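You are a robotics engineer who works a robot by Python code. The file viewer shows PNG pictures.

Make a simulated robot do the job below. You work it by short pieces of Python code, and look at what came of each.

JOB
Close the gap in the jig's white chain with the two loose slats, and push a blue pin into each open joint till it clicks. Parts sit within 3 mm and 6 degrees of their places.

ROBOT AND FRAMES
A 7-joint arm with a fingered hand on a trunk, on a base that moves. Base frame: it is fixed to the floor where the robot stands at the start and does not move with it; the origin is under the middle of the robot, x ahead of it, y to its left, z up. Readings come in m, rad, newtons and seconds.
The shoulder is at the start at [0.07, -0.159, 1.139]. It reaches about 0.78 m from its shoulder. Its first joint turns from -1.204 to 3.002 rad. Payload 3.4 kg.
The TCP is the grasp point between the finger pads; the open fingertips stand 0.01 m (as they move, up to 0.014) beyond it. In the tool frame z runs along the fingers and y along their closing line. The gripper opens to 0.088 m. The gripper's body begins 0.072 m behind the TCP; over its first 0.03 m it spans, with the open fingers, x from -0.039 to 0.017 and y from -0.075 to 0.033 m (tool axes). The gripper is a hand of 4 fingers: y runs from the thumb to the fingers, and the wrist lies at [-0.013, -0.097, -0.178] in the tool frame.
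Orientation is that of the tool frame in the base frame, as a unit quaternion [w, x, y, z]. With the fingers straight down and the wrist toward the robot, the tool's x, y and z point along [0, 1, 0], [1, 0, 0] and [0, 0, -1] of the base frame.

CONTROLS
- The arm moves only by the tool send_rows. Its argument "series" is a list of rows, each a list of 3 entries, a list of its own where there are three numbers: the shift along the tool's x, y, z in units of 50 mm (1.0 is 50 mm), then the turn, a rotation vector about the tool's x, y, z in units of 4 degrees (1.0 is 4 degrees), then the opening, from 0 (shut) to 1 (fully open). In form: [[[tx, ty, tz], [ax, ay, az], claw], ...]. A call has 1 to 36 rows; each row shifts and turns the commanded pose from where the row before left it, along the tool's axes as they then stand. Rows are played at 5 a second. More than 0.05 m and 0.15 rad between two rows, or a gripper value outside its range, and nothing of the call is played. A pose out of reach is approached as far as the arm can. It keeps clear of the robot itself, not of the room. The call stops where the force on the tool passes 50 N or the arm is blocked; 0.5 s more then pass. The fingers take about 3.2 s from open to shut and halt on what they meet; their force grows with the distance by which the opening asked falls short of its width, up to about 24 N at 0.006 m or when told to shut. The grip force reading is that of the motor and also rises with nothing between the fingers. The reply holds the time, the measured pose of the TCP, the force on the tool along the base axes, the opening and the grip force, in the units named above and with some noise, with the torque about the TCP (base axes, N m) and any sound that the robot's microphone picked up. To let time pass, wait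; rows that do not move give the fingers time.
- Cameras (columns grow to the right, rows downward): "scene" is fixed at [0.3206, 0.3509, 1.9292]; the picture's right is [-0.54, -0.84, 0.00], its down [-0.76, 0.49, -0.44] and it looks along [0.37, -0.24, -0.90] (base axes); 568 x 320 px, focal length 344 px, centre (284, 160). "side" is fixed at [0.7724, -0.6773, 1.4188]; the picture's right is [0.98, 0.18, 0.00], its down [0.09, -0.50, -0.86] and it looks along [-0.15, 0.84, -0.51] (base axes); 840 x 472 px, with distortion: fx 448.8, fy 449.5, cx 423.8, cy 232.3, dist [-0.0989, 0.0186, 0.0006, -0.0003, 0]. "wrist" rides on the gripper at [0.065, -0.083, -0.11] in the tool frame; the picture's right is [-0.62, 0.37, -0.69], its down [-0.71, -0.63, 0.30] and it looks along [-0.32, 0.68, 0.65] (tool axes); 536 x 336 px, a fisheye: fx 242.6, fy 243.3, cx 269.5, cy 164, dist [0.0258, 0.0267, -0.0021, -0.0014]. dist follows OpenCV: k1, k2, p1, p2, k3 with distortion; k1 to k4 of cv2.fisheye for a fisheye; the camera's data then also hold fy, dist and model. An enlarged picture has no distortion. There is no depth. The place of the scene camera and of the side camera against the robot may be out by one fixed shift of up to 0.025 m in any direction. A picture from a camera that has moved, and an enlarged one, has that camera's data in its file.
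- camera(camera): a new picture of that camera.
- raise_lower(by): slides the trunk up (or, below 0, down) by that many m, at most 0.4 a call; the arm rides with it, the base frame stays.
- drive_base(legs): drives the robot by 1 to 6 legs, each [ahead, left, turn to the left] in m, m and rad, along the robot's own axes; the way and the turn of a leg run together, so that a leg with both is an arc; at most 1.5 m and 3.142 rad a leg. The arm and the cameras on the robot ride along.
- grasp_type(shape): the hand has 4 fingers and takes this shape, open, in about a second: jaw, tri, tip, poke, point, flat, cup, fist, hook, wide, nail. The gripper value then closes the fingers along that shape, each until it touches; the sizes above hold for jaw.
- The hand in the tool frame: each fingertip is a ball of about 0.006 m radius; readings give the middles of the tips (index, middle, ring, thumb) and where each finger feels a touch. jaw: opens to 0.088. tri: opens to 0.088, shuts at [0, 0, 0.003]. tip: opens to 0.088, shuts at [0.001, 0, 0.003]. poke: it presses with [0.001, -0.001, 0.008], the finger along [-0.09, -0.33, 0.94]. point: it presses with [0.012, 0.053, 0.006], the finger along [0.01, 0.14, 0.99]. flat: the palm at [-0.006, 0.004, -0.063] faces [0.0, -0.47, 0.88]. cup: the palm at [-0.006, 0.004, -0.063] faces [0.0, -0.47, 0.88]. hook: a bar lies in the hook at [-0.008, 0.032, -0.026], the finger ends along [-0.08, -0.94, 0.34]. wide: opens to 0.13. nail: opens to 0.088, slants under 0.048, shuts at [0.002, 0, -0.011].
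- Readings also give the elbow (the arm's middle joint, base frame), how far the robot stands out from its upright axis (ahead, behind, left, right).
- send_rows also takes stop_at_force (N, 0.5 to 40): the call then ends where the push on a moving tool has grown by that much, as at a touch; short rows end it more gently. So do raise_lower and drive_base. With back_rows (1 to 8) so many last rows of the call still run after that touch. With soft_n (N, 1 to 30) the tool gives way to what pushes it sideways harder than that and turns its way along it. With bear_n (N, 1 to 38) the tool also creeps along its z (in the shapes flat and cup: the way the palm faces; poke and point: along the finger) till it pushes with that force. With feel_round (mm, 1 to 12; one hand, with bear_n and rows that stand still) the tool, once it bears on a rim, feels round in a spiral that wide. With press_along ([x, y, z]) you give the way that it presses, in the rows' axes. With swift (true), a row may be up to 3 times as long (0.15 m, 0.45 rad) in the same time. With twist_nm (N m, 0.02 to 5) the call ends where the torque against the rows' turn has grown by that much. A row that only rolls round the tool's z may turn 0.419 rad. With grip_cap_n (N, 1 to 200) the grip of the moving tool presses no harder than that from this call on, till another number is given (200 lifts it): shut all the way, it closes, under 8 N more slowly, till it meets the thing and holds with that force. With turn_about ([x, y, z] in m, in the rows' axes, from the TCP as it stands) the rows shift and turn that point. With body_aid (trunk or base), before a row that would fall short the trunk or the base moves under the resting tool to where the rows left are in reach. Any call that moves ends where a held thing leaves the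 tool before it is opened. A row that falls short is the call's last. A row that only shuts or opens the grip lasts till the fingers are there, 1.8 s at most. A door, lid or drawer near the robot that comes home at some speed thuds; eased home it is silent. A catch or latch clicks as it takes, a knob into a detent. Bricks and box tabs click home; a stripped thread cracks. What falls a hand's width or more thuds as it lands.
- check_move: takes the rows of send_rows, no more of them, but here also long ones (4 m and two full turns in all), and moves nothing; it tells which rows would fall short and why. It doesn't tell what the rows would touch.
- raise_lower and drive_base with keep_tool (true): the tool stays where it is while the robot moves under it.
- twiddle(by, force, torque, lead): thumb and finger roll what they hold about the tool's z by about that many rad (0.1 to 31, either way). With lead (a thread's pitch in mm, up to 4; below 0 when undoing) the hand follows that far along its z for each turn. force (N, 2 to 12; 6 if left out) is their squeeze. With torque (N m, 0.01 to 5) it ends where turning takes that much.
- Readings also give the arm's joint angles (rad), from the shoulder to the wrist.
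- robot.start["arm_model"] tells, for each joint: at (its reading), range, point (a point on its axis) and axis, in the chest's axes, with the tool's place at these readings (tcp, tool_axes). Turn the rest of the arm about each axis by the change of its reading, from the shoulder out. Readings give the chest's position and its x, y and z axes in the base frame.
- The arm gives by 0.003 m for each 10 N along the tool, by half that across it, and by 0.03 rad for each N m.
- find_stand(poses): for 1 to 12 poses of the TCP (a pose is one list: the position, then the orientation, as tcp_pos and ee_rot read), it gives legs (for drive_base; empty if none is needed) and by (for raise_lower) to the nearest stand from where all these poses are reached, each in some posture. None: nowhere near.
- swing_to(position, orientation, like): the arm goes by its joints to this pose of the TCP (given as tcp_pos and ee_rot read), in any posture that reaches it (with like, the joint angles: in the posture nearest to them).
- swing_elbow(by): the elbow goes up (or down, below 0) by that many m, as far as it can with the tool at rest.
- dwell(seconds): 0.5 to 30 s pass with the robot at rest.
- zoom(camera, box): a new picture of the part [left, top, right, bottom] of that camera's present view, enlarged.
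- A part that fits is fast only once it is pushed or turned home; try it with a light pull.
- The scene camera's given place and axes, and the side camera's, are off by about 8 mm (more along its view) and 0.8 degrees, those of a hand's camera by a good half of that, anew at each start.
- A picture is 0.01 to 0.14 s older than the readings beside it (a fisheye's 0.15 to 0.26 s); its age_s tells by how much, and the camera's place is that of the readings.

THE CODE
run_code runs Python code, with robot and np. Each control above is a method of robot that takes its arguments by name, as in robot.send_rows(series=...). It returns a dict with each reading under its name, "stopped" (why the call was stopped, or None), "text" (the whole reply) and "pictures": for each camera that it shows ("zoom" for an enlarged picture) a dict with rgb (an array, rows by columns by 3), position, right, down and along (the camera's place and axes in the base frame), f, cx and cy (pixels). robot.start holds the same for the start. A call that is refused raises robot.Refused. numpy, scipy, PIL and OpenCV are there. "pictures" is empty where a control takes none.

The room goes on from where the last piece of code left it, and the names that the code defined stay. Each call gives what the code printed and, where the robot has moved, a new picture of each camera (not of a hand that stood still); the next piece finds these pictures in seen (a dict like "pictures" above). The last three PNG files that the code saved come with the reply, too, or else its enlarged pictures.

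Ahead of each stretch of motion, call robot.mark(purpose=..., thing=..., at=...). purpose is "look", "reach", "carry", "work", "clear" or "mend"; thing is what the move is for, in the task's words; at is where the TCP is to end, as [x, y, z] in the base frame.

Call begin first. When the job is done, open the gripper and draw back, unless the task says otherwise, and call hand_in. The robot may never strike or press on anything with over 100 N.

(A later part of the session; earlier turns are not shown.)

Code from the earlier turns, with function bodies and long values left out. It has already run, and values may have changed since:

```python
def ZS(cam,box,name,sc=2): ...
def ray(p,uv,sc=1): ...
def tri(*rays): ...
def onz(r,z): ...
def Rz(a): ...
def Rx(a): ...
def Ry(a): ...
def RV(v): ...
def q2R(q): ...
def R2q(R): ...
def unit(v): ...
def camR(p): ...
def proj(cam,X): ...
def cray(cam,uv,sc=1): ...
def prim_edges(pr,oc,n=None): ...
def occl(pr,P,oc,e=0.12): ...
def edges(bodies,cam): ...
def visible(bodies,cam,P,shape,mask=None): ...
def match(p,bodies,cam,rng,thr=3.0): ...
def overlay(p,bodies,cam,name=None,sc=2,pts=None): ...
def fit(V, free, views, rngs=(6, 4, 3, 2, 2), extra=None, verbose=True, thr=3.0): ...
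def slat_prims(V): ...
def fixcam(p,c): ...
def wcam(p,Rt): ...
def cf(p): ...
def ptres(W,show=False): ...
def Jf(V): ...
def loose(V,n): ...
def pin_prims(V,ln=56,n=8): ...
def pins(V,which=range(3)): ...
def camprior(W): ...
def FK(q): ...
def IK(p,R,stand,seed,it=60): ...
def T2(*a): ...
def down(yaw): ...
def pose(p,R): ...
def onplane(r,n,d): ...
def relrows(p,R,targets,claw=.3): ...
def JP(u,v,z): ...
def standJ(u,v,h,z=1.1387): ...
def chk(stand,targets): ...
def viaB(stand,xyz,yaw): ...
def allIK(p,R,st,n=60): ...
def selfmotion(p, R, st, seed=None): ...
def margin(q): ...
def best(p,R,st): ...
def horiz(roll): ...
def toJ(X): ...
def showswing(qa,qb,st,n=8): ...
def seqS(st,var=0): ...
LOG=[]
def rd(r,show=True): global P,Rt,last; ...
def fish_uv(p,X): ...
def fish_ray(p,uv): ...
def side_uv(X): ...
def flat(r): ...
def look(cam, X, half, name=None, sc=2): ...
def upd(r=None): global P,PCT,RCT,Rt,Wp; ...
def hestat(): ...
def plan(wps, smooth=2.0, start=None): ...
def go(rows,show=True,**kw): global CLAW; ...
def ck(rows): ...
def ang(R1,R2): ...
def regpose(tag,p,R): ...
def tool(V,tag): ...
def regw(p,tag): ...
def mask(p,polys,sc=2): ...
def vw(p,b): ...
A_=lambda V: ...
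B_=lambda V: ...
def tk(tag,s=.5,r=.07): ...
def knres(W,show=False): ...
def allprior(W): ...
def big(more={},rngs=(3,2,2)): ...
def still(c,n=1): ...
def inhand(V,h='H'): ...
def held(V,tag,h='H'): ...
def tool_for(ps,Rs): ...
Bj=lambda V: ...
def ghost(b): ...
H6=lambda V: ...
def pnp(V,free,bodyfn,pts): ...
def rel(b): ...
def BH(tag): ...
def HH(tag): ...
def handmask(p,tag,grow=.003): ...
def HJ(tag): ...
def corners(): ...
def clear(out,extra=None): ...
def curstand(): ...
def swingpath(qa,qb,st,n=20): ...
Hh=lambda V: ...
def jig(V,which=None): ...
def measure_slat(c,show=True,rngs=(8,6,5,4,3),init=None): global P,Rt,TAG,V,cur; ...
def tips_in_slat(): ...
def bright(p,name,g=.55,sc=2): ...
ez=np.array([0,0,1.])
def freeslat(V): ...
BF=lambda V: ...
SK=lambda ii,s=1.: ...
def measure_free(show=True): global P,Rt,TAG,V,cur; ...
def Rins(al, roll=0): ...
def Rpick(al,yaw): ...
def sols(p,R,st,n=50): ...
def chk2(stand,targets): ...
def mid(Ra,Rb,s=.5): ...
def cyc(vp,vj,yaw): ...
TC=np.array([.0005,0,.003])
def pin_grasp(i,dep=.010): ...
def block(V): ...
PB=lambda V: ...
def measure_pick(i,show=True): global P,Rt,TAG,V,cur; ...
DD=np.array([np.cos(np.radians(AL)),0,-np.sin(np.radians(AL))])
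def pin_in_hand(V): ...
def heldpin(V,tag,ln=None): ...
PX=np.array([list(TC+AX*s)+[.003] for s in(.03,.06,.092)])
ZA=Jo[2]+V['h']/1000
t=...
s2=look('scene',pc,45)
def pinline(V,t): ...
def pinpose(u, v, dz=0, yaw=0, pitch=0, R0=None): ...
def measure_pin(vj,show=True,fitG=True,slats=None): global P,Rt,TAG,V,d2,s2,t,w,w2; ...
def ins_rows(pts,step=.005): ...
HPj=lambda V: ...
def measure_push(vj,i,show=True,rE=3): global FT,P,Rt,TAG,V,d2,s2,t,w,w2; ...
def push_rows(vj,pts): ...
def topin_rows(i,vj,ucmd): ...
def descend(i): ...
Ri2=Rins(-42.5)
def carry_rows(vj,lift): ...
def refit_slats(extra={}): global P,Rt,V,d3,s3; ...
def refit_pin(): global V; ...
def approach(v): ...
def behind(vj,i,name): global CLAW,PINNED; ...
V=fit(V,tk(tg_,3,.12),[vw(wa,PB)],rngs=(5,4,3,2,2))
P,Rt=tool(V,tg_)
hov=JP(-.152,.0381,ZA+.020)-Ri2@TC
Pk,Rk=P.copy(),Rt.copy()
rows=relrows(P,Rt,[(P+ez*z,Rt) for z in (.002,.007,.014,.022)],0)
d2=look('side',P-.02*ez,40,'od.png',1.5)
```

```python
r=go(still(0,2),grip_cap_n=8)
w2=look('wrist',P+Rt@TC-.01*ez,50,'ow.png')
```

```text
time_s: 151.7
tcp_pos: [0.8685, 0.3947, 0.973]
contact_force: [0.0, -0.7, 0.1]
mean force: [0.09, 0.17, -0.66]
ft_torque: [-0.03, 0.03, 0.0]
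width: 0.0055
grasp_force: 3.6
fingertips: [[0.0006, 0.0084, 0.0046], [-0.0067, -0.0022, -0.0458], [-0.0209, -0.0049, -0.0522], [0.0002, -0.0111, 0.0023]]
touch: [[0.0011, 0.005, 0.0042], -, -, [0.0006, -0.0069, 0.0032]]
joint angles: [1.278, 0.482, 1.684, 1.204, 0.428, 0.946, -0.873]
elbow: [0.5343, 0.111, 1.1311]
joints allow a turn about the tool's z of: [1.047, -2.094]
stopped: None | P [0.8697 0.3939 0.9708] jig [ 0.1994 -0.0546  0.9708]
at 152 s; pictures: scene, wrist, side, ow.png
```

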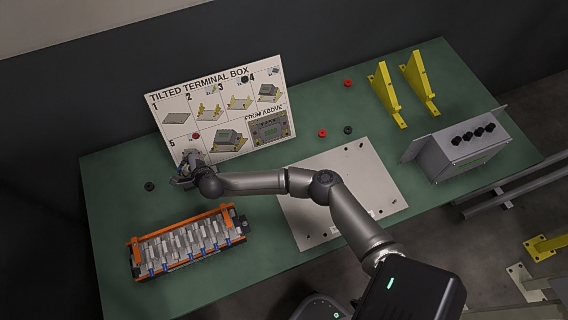

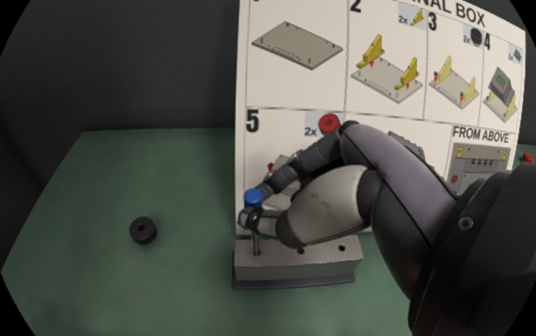

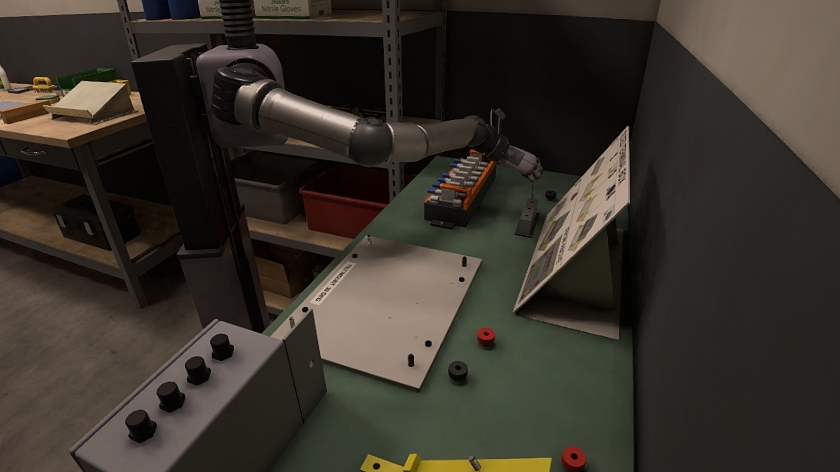

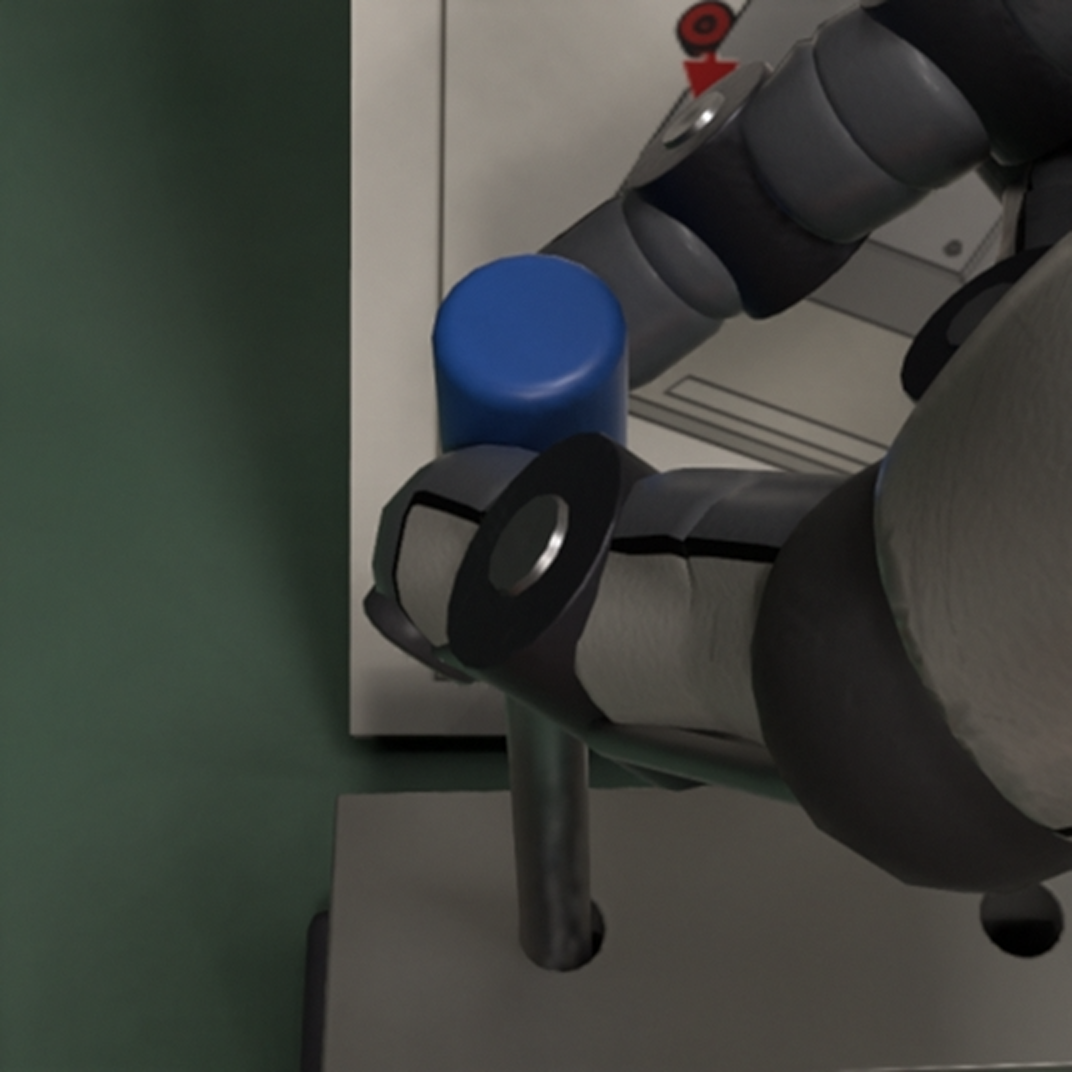

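```python
robot.mark(purpose='mend',thing='third blue pin, weak pinch',at=[float(x) for x in Pk])
rows=relrows(Pk,Rk,[(Pk-ez*z,Rk) for z in (.007,.014,.019,.022)],0)+still(0,1)+still(.21,2)
r=go(rows,grip_cap_n=7)
measure_pick(0)
```

```text
time_s: 154.0
tcp_pos: [0.8699, 0.393, 0.9495]
contact_force: [-0.1, 0.2, 0.7]
mean force: [0.18, -0.11, 0.01]
ft_torque: [0.0, -0.01, -0.03]
width: 0.0192
grasp_force: 0.0
fingertips: [[-0.0001, 0.0154, 0.0024], [-0.0077, -0.0024, -0.043], [-0.021, -0.0061, -0.0477], [0.0001, -0.0162, 0.0033]]
joint angles: [1.246, 0.464, 1.663, 1.161, 0.391, 0.902, -0.836]
elbow: [0.5326, 0.1138, 1.1228]
joints allow a turn about the tool's z of: [1.047, -1.92]
stopped: None | P [0.8699 0.3931 0.9484] jig [ 0.1998 -0.0554  0.9484]
n/med [(26, 0.23)]
T47_x=-0.12(0.55), T47_y=2.49(0.17), T47_z=1.54(1.08), T47_a=-0.00(0.12), T47_b=0.01(0.12), T47_c=0.01(0.12)
grip point - nominal tip centre: along pin, y, across [ 0.77  0.33 -1.23]  tips across [-0.85, -0.07]
at 154 s; pictures: scene, wrist, side, a.png, b.png
```

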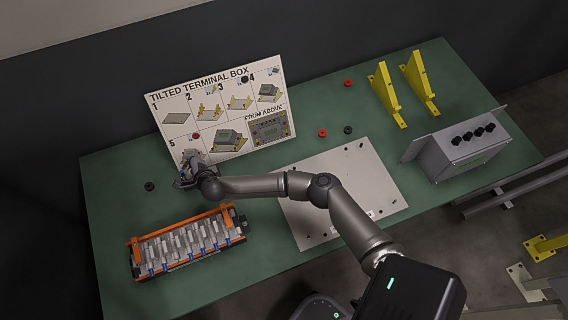

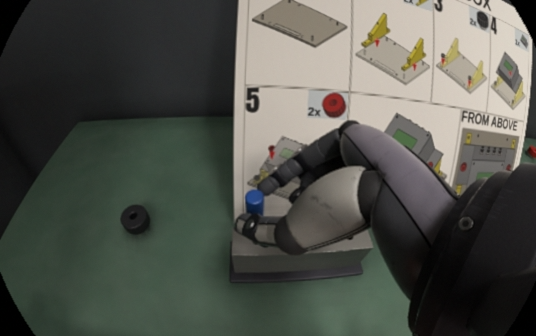

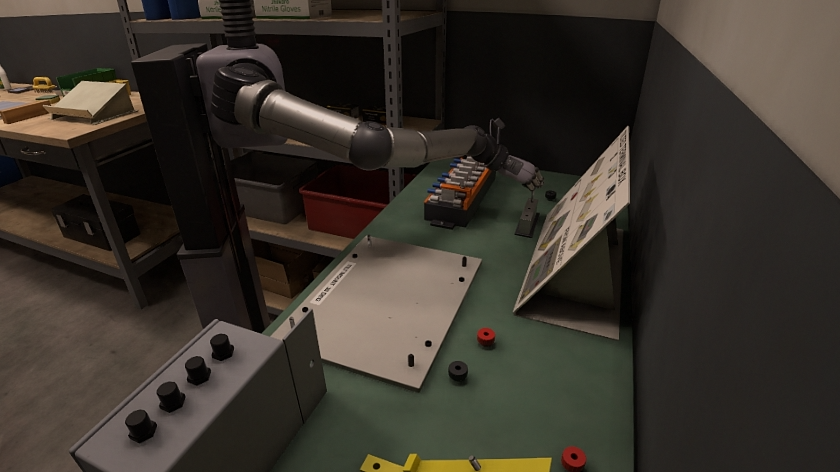

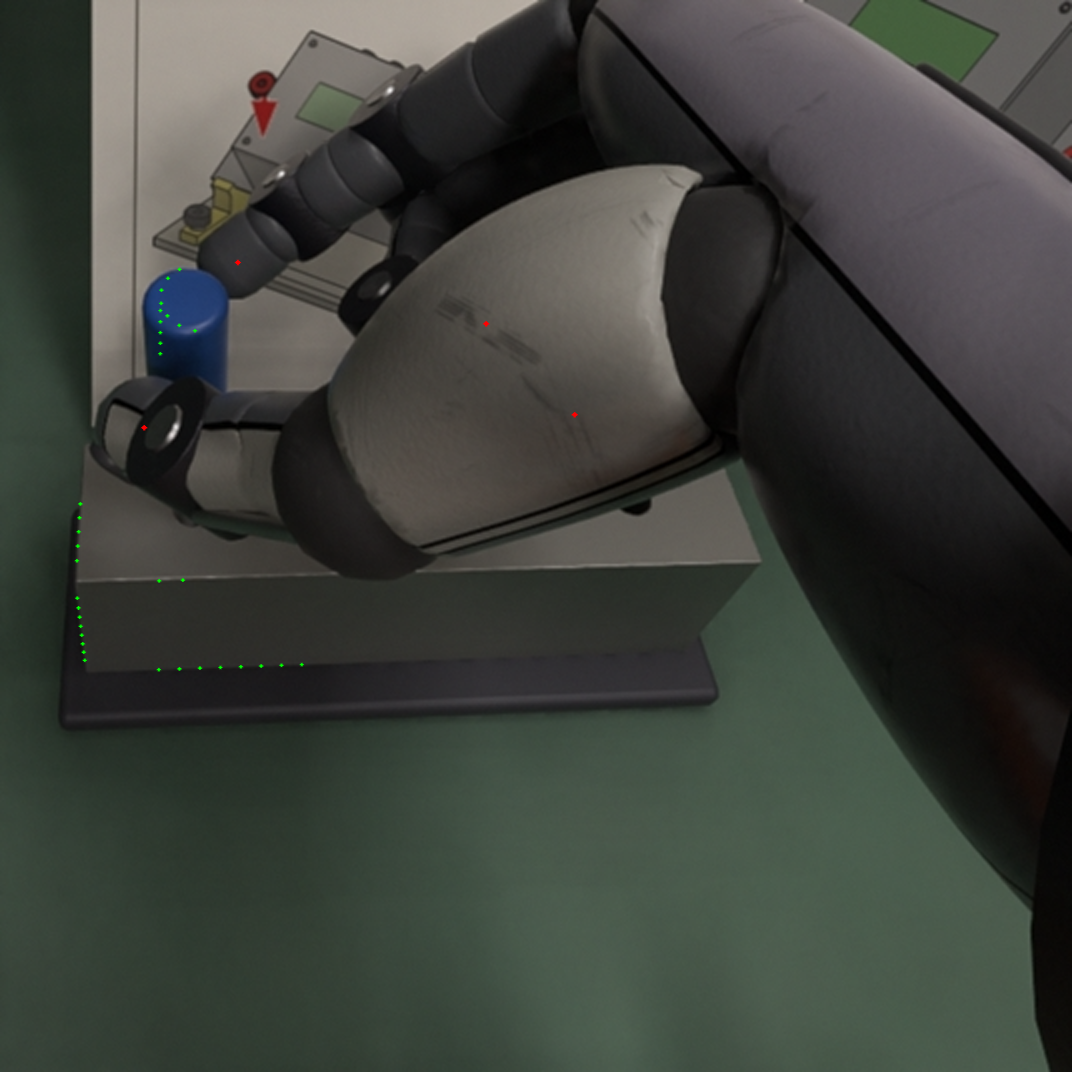

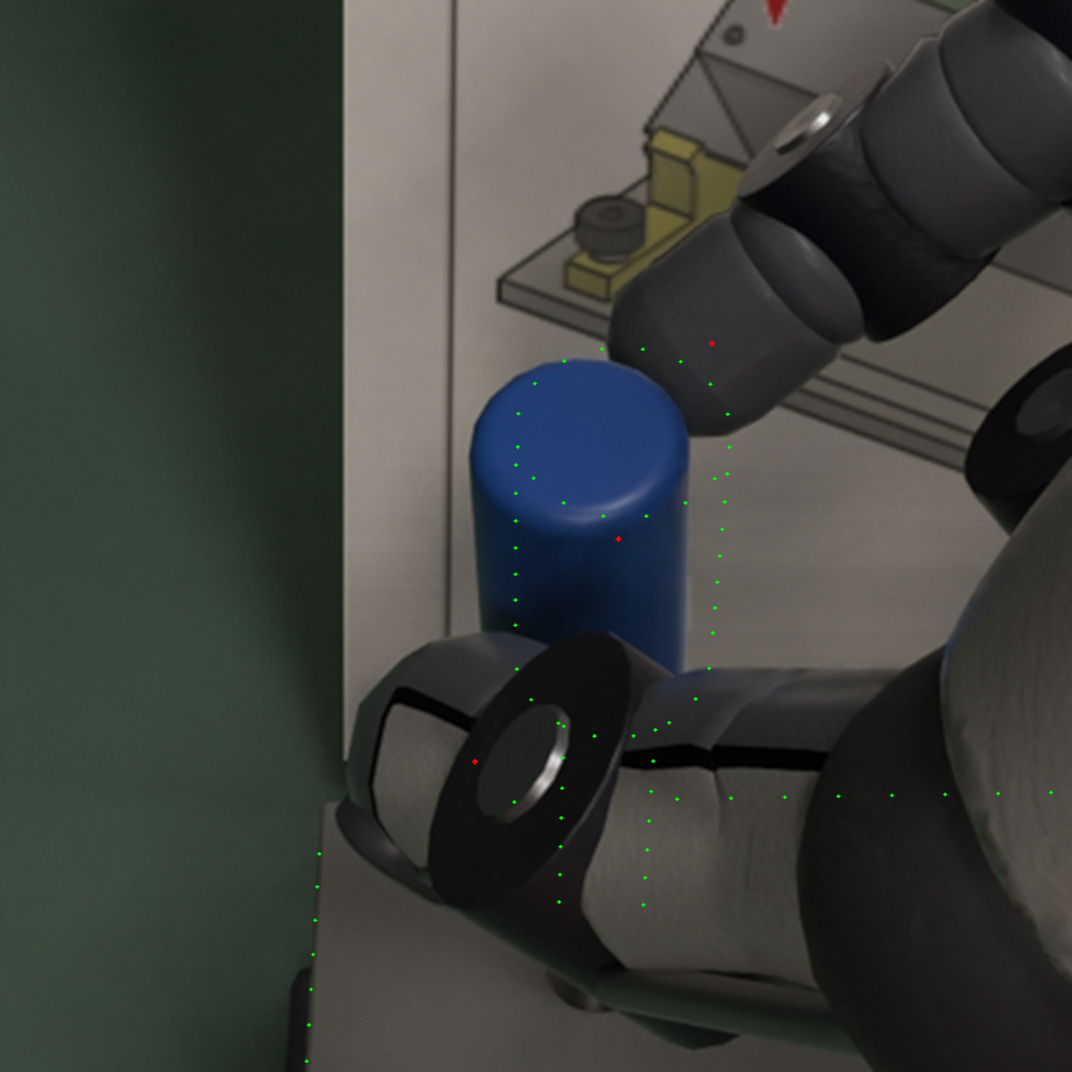

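```python
rows=relrows(P,Rt,[(P+Rt@(DD*.0012),Rt)],.2)+still(0,3)
r=go(rows,grip_cap_n=7)
measure_pick(0)
```

```text
time_s: 156.0
tcp_pos: [0.871, 0.3944, 0.9495]
contact_force: [-0.2, 0.7, -0.2]
mean force: [-0.16, 0.06, -0.23]
ft_torque: [-0.03, 0.0, 0.03]
width: 0.0077
grasp_force: 6.2
fingertips: [[0.0014, 0.0106, 0.0025], [-0.0071, -0.0032, -0.0467], [-0.0219, -0.0067, -0.0527], [-0.0002, -0.0099, 0.0024]]
touch: [[0.0009, 0.0057, 0.0031], -, -, [0.0002, -0.0063, 0.0029]]
joint angles: [1.246, 0.457, 1.662, 1.15, 0.393, 0.899, -0.838]
elbow: [0.5342, 0.1154, 1.1227]
joints allow a turn about the tool's z of: [1.047, -1.92]
stopped: None | P [0.8699 0.3926 0.9486] jig [ 0.1999 -0.0559  0.9486]
n/med [(27, 0.21)]
T48_x=1.21(0.90), T48_y=3.96(0.17), T48_z=0.66(2.21), T48_a=-0.00(0.12), T48_b=0.00(0.12), T48_c=0.01(0.12)
grip point - nominal tip centre: along pin, y, across [ 0.06 -0.18 -2.79]  tips across [0.28, -0.92]
at 156 s; pictures: scene, wrist, side, a.png, b.png
```

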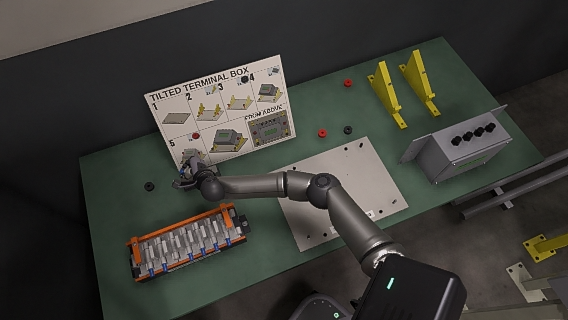

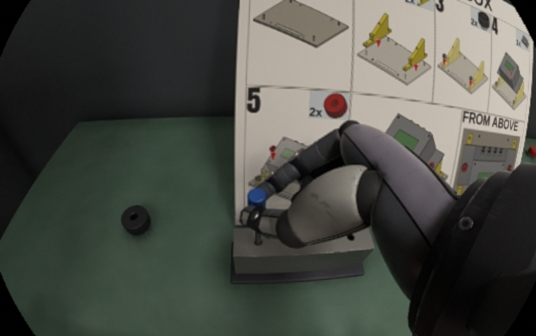

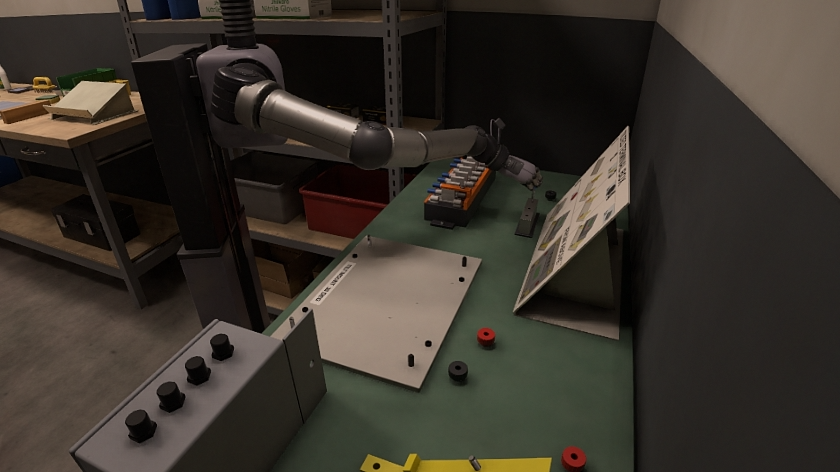

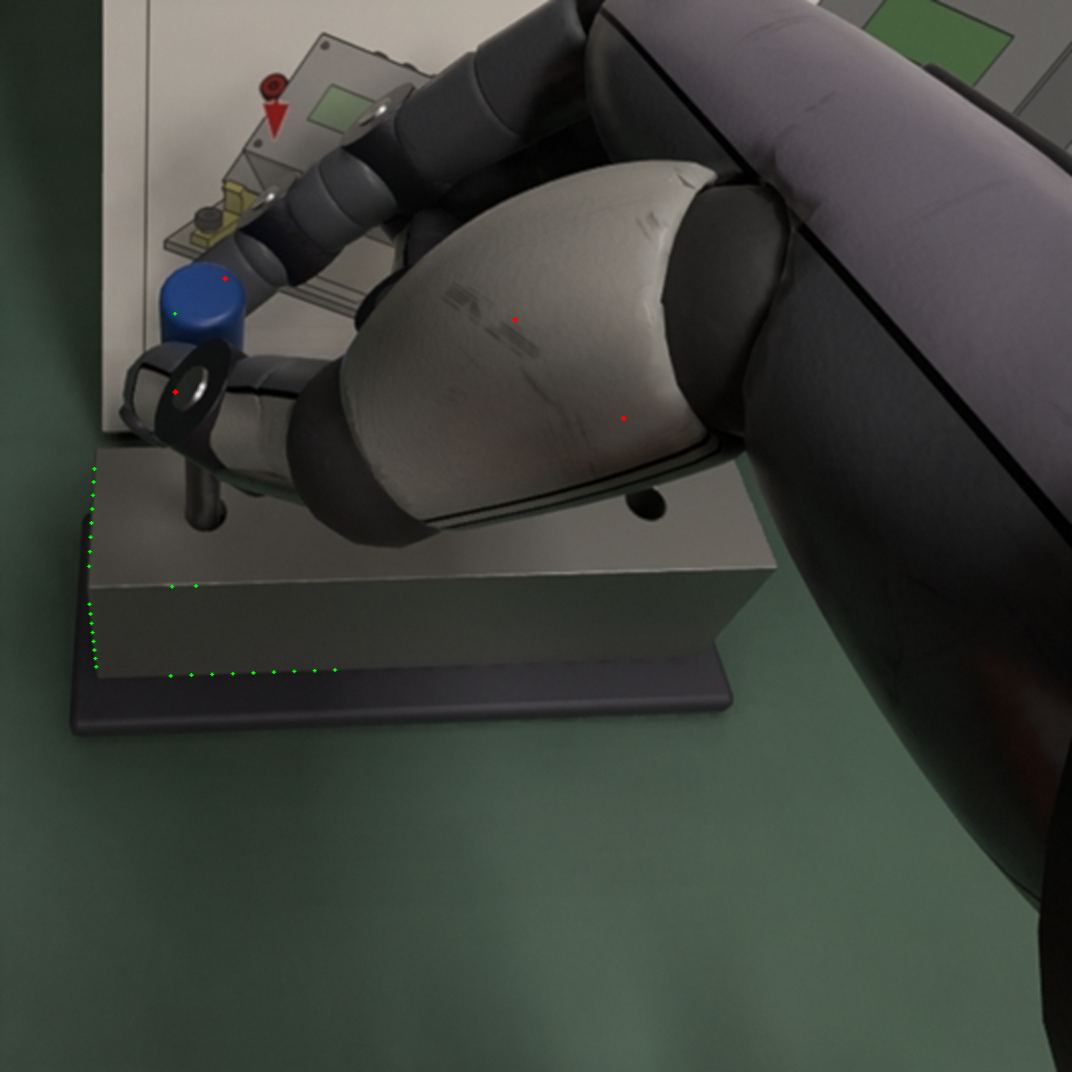

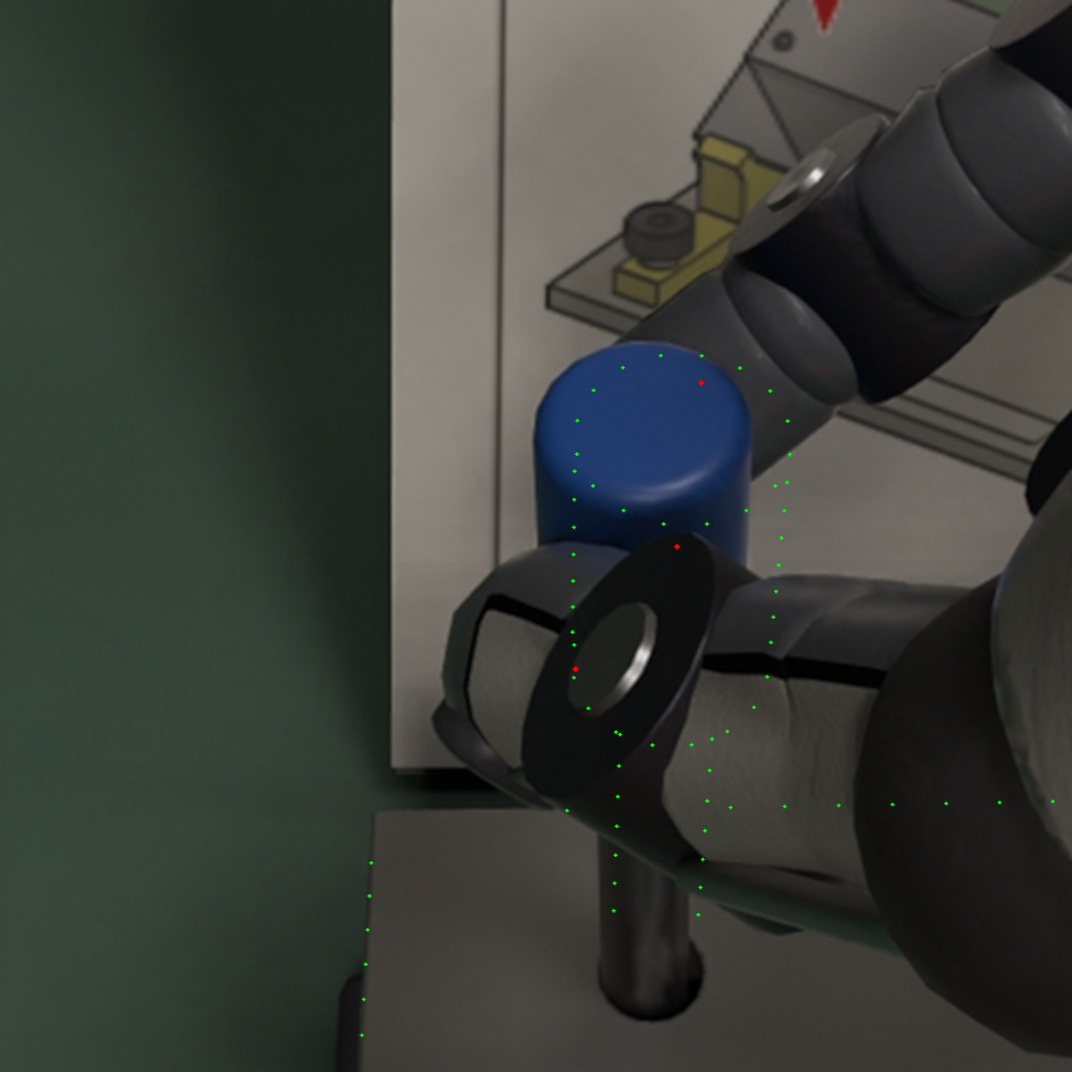

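```python
LEFT=[]
rows,out=carry_rows(.0381,.056)
ok=ck(rows); clear(out[8:],PX)
if ok and len(rows)<=34:
    robot.mark(purpose='carry',thing='third blue pin',at=[float(x) for x in out[-1][0]])
    r=go(rows+still(0,2))
    V.update(Ga=-11,Gy=.2,Gc=.3,Gp=2.5,Gq=-.5)
    measure_pin(.0381,fitG=False)
```

```text
34 rows: every row is in reach
{'card': (0.087, 0), 'pins': (0.008, 0), 'clamp': (0.09, 23), 'shelf': (0.034, 25), 'table': (0.073, 25), 'wall': (0.24, 0)}
time_s: 164.1
tcp_pos: [0.5383, 0.5484, 0.9351]
contact_force: [-0.1, 0.0, -0.2]
mean force: [-0.26, 0.24, -0.09]
ft_torque: [-0.01, 0.04, 0.01]
width: 0.0077
grasp_force: 6.9
fingertips: [[0.0014, 0.0106, 0.0025], [-0.0065, -0.0024, -0.0497], [-0.0211, -0.0041, -0.0553], [-0.0002, -0.0099, 0.0024]]
touch: [[0.0012, 0.0057, 0.0033], -, -, [0.0002, -0.0058, 0.0029]]
joint angles: [1.646, -0.035, 1.066, 1.85, 0.438, 1.306, -2.194]
elbow: [0.5204, 0.253, 1.2106]
joints allow a turn about the tool's z of: [1.222, -0.698]
stopped: None | P [0.5381 0.5512 0.9352] jig [-0.1554  0.0393  0.9352]
n/med [(537, 0.47)]
T49_x=1.41(0.21), T49_y=0.91(0.15), T49_z=1.90(0.13), T49_a=-0.03(0.05), T49_b=0.26(0.05), T49_c=0.07(0.06)
head end u,v,dz [-163.32   40.78   23.08]  tip [-63.8   39.38  22.54]  yaw,pitch [-0.81 -0.31]
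at 164 s; pictures: scene, wrist, side, ow.png, os.png, od.png
```

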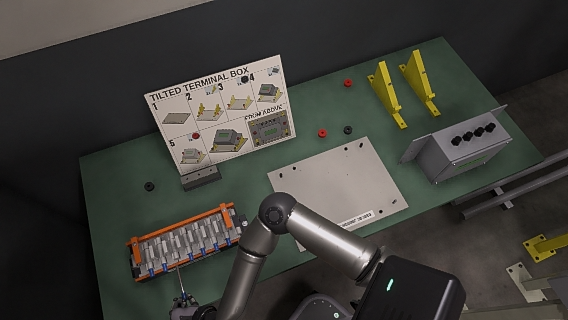

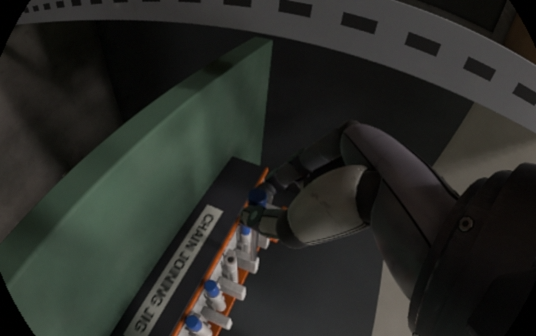

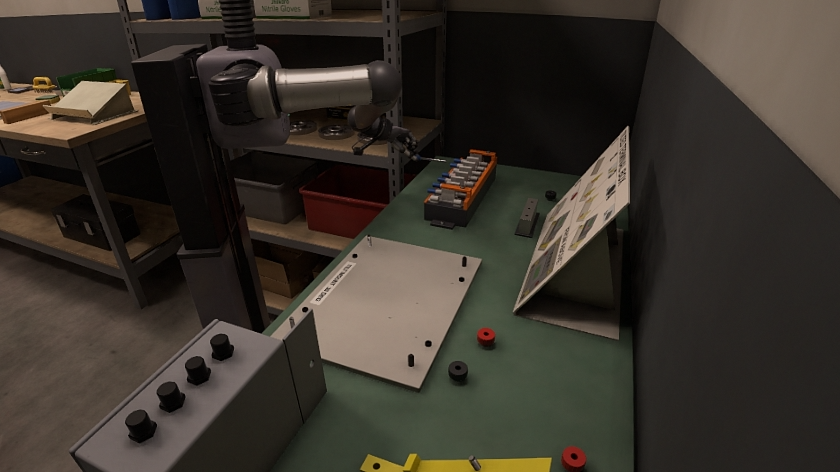

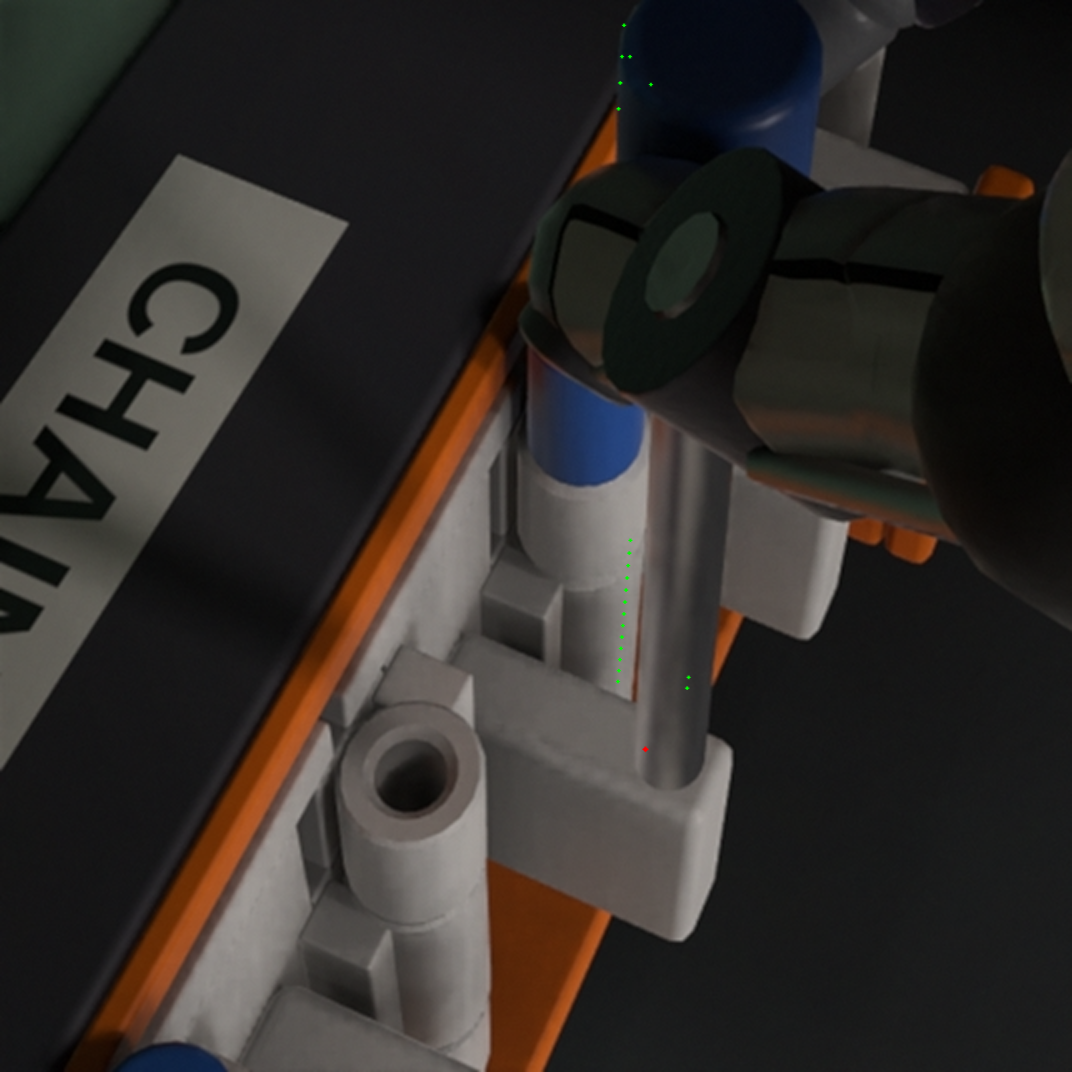

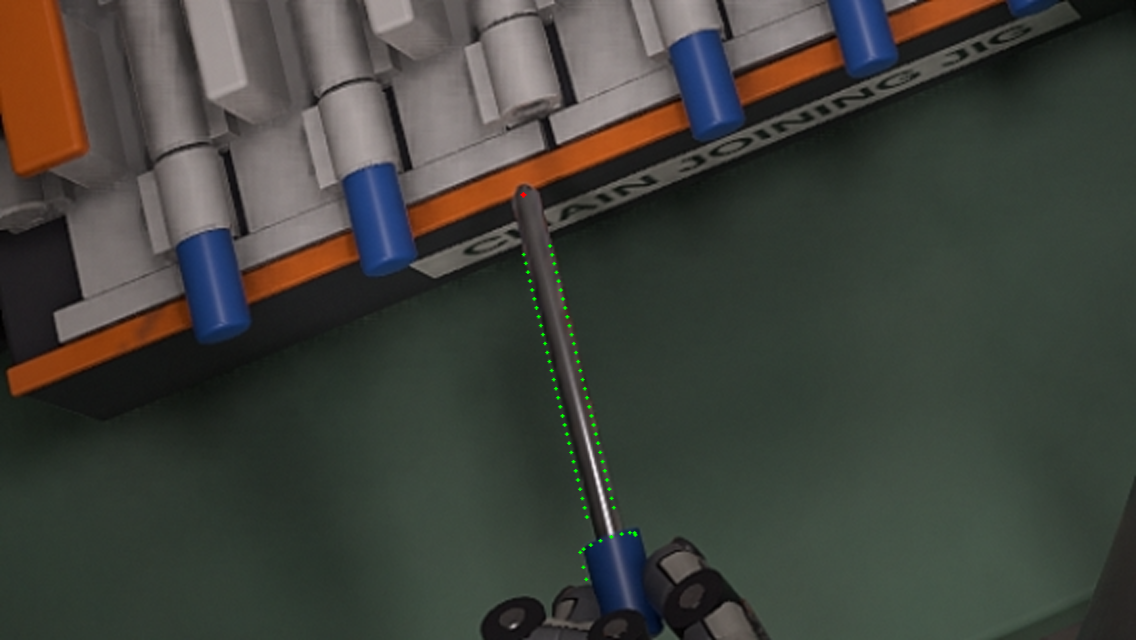

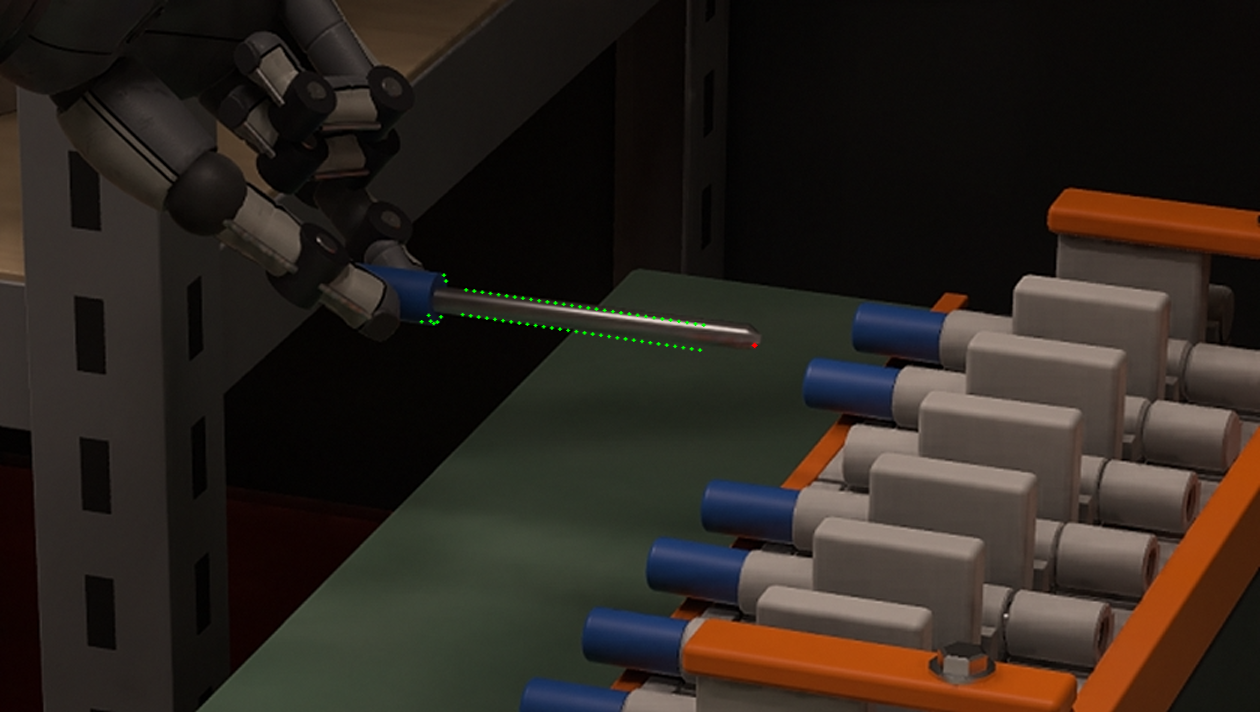

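```python
V.update(Gp=1.0,Gq=-.7,Gy=0)
refit_slats({'E6':2,'E7':2}); tip=refit_pin()
X,e=T2((s2,(524,186),2),(d2,(761,338),1.5)); print((toJ(X)-[0,0,ZA])*1000,e)
for p,n,sc in((w2,'ow.png',2),(s2,'os.png',2),(d2,'od.png',1.5)): overlay(p,[heldpin(V,t)],cf(p)(V),n,sc,pts=[tip])
```

```text
n/med [(1441, 0.27), (1062, 0.5)]
S6x=0.59(0.04), S6y=-0.00(0.05), S6t=1.02(0.08), S7x=0.97(0.04), S7y=-0.16(0.05), S7t=-0.21(0.08)
n/med [(548, 0.45), (1442, 0.25), (1060, 0.5)]
S6x=0.57(0.05), S6y=-0.01(0.04), S6t=1.02(0.06), S7x=0.93(0.04), S7y=-0.16(0.04), S7t=-0.19(0.07), T49_x=1.24(0.23), T49_y=0.77(0.18), T49_z=2.03(0.14), T49_a=0.02(0.05), T49_b=0.29(0.05), T49_c=0.12(0.07), E6=-0.22(0.10), E7=-0.16(0.10)
n/med [(16, 0.5), (71, 0.24), (45, 0.44)]
Ga=-10.43(0.12), Gy=-0.49(0.14), Gc=0.08(0.12), Gp=1.08(0.14), Gq=-0.41(0.18)
head end u,v,dz [-162.88   39.9    22.72]  tip [-63.37  38.72  24.59]  yaw,pitch [-0.68  1.07]
[-62.3097  38.442   24.6167] [0.4, 0.4]
at 164 s; pictures: ow.png, os.png, od.png
```

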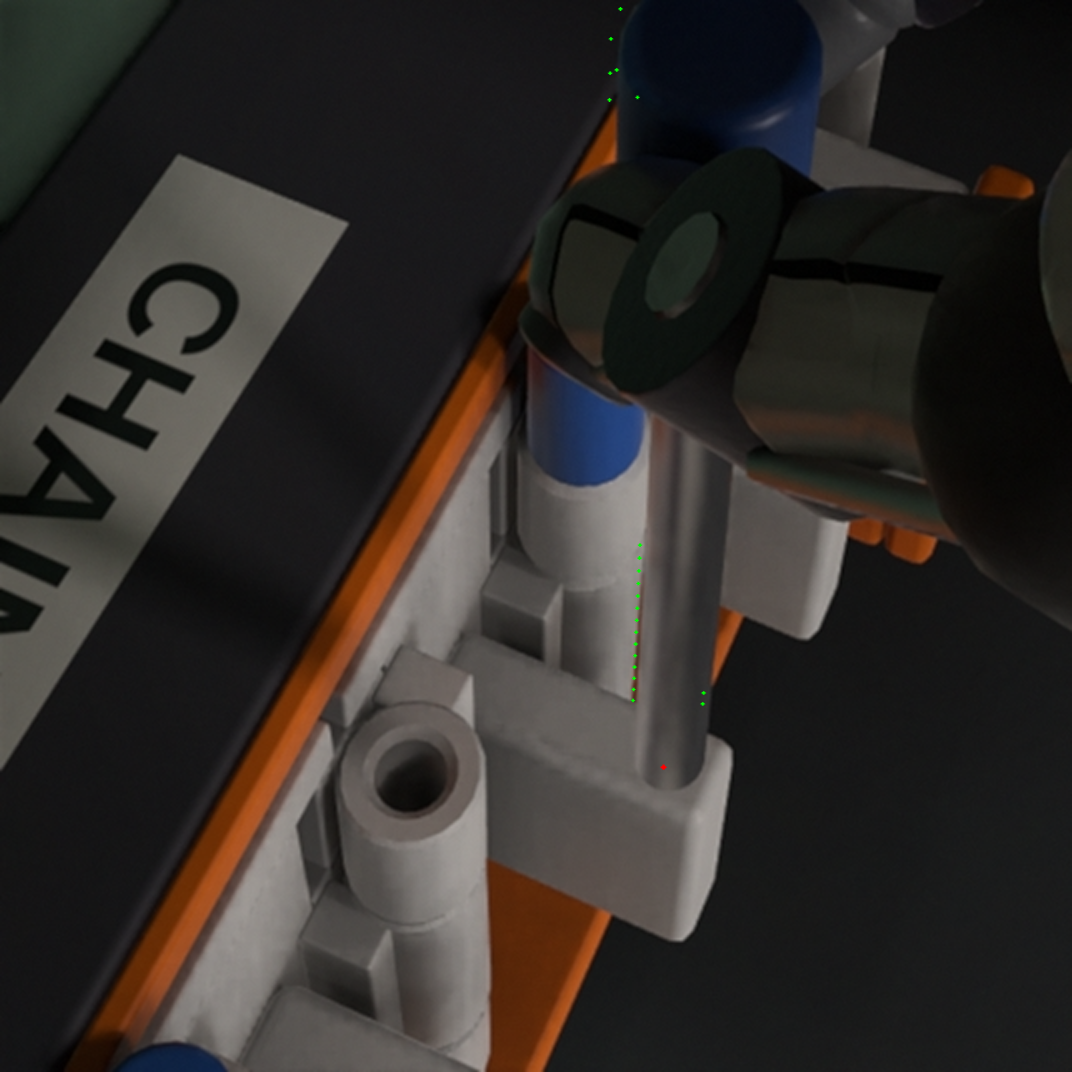

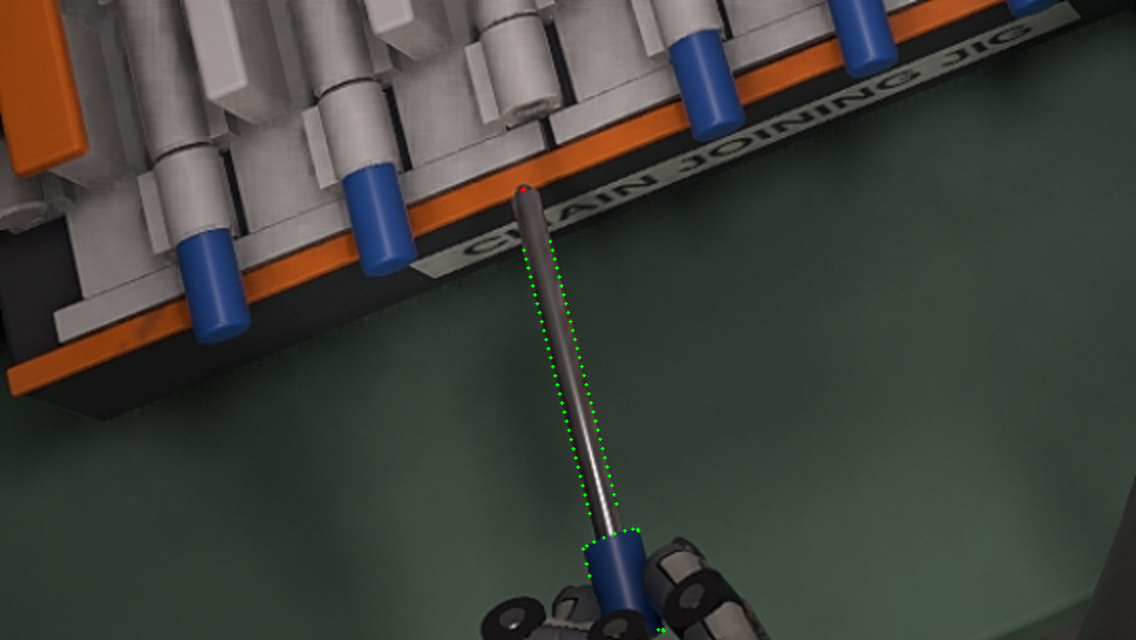

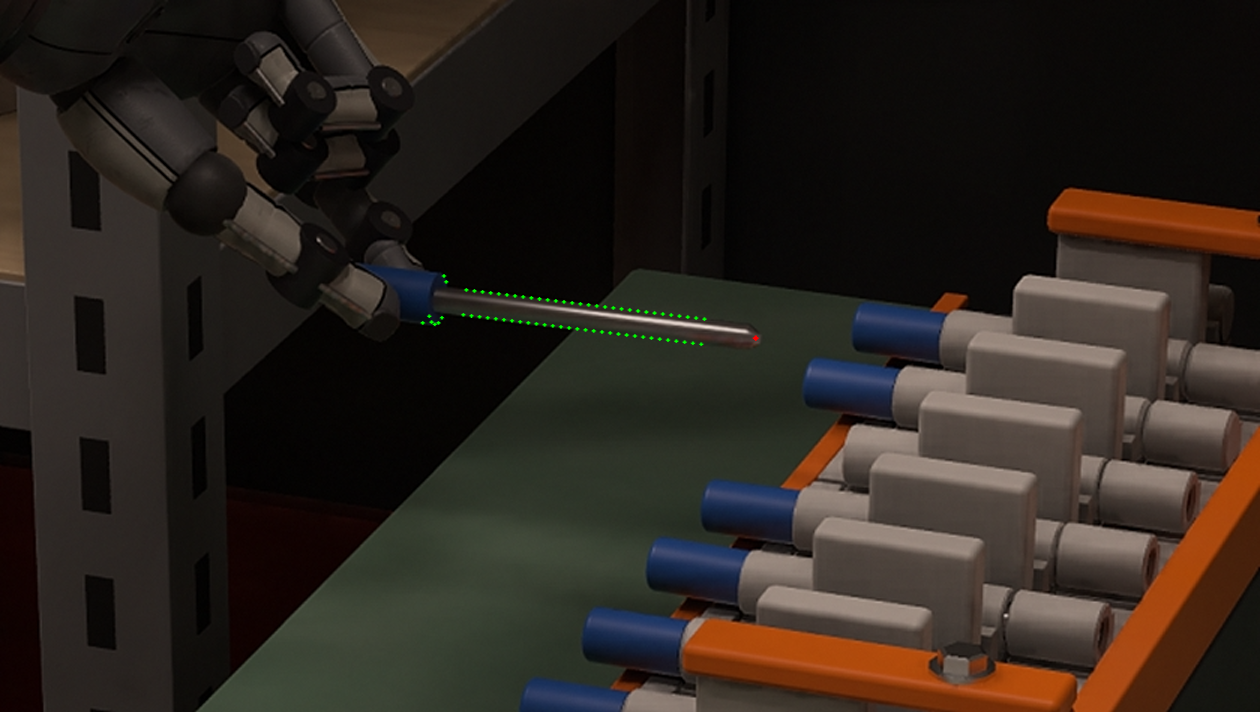

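```python
V['Gc']=.4
r=approach(.0380)
measure_pin(.0381)
```

```text
time_s: 166.0
tcp_pos: [0.5603, 0.5426, 0.9131]
contact_force: [-0.6, 0.2, 0.8]
mean force: [-0.3, 0.51, -0.38]
ft_torque: [-0.01, 0.01, 0.01]
width: 0.0077
grasp_force: 7.1
fingertips: [[0.0014, 0.0106, 0.0025], [-0.0065, -0.0024, -0.0497], [-0.0211, -0.0041, -0.0553], [-0.0002, -0.0099, 0.0024]]
touch: [[0.0003, 0.006, 0.0029], -, -, [0.001, -0.006, 0.0034]]
joint angles: [1.621, 0.002, 1.011, 1.805, 0.386, 1.206, -2.183]
elbow: [0.5281, 0.2374, 1.2027]
joints allow a turn about the tool's z of: [1.396, -0.698]
stopped: None | P [0.5591 0.543  0.9122] jig [-0.1332  0.0351  0.9122]
n/med [(360, 0.26)]
T50_x=1.63(0.32), T50_y=1.58(0.12), T50_z=1.34(0.12), T50_a=0.09(0.06), T50_b=0.28(0.05), T50_c=0.15(0.07)
n/med [(18, 0.66), (69, 0.35), (37, 0.28)]
Ga=-10.49(0.12), Gy=-0.09(0.14), Gc=0.70(0.09), Gp=1.46(0.11), Gq=0.00(0.18)
head end u,v,dz [-140.59   36.7    -0.18]  tip [-41.07  38.04  -0.59]  yaw,pitch [ 0.77 -0.23]
at 166 s; pictures: scene, wrist, side, ow.png, os.png, od.png
```

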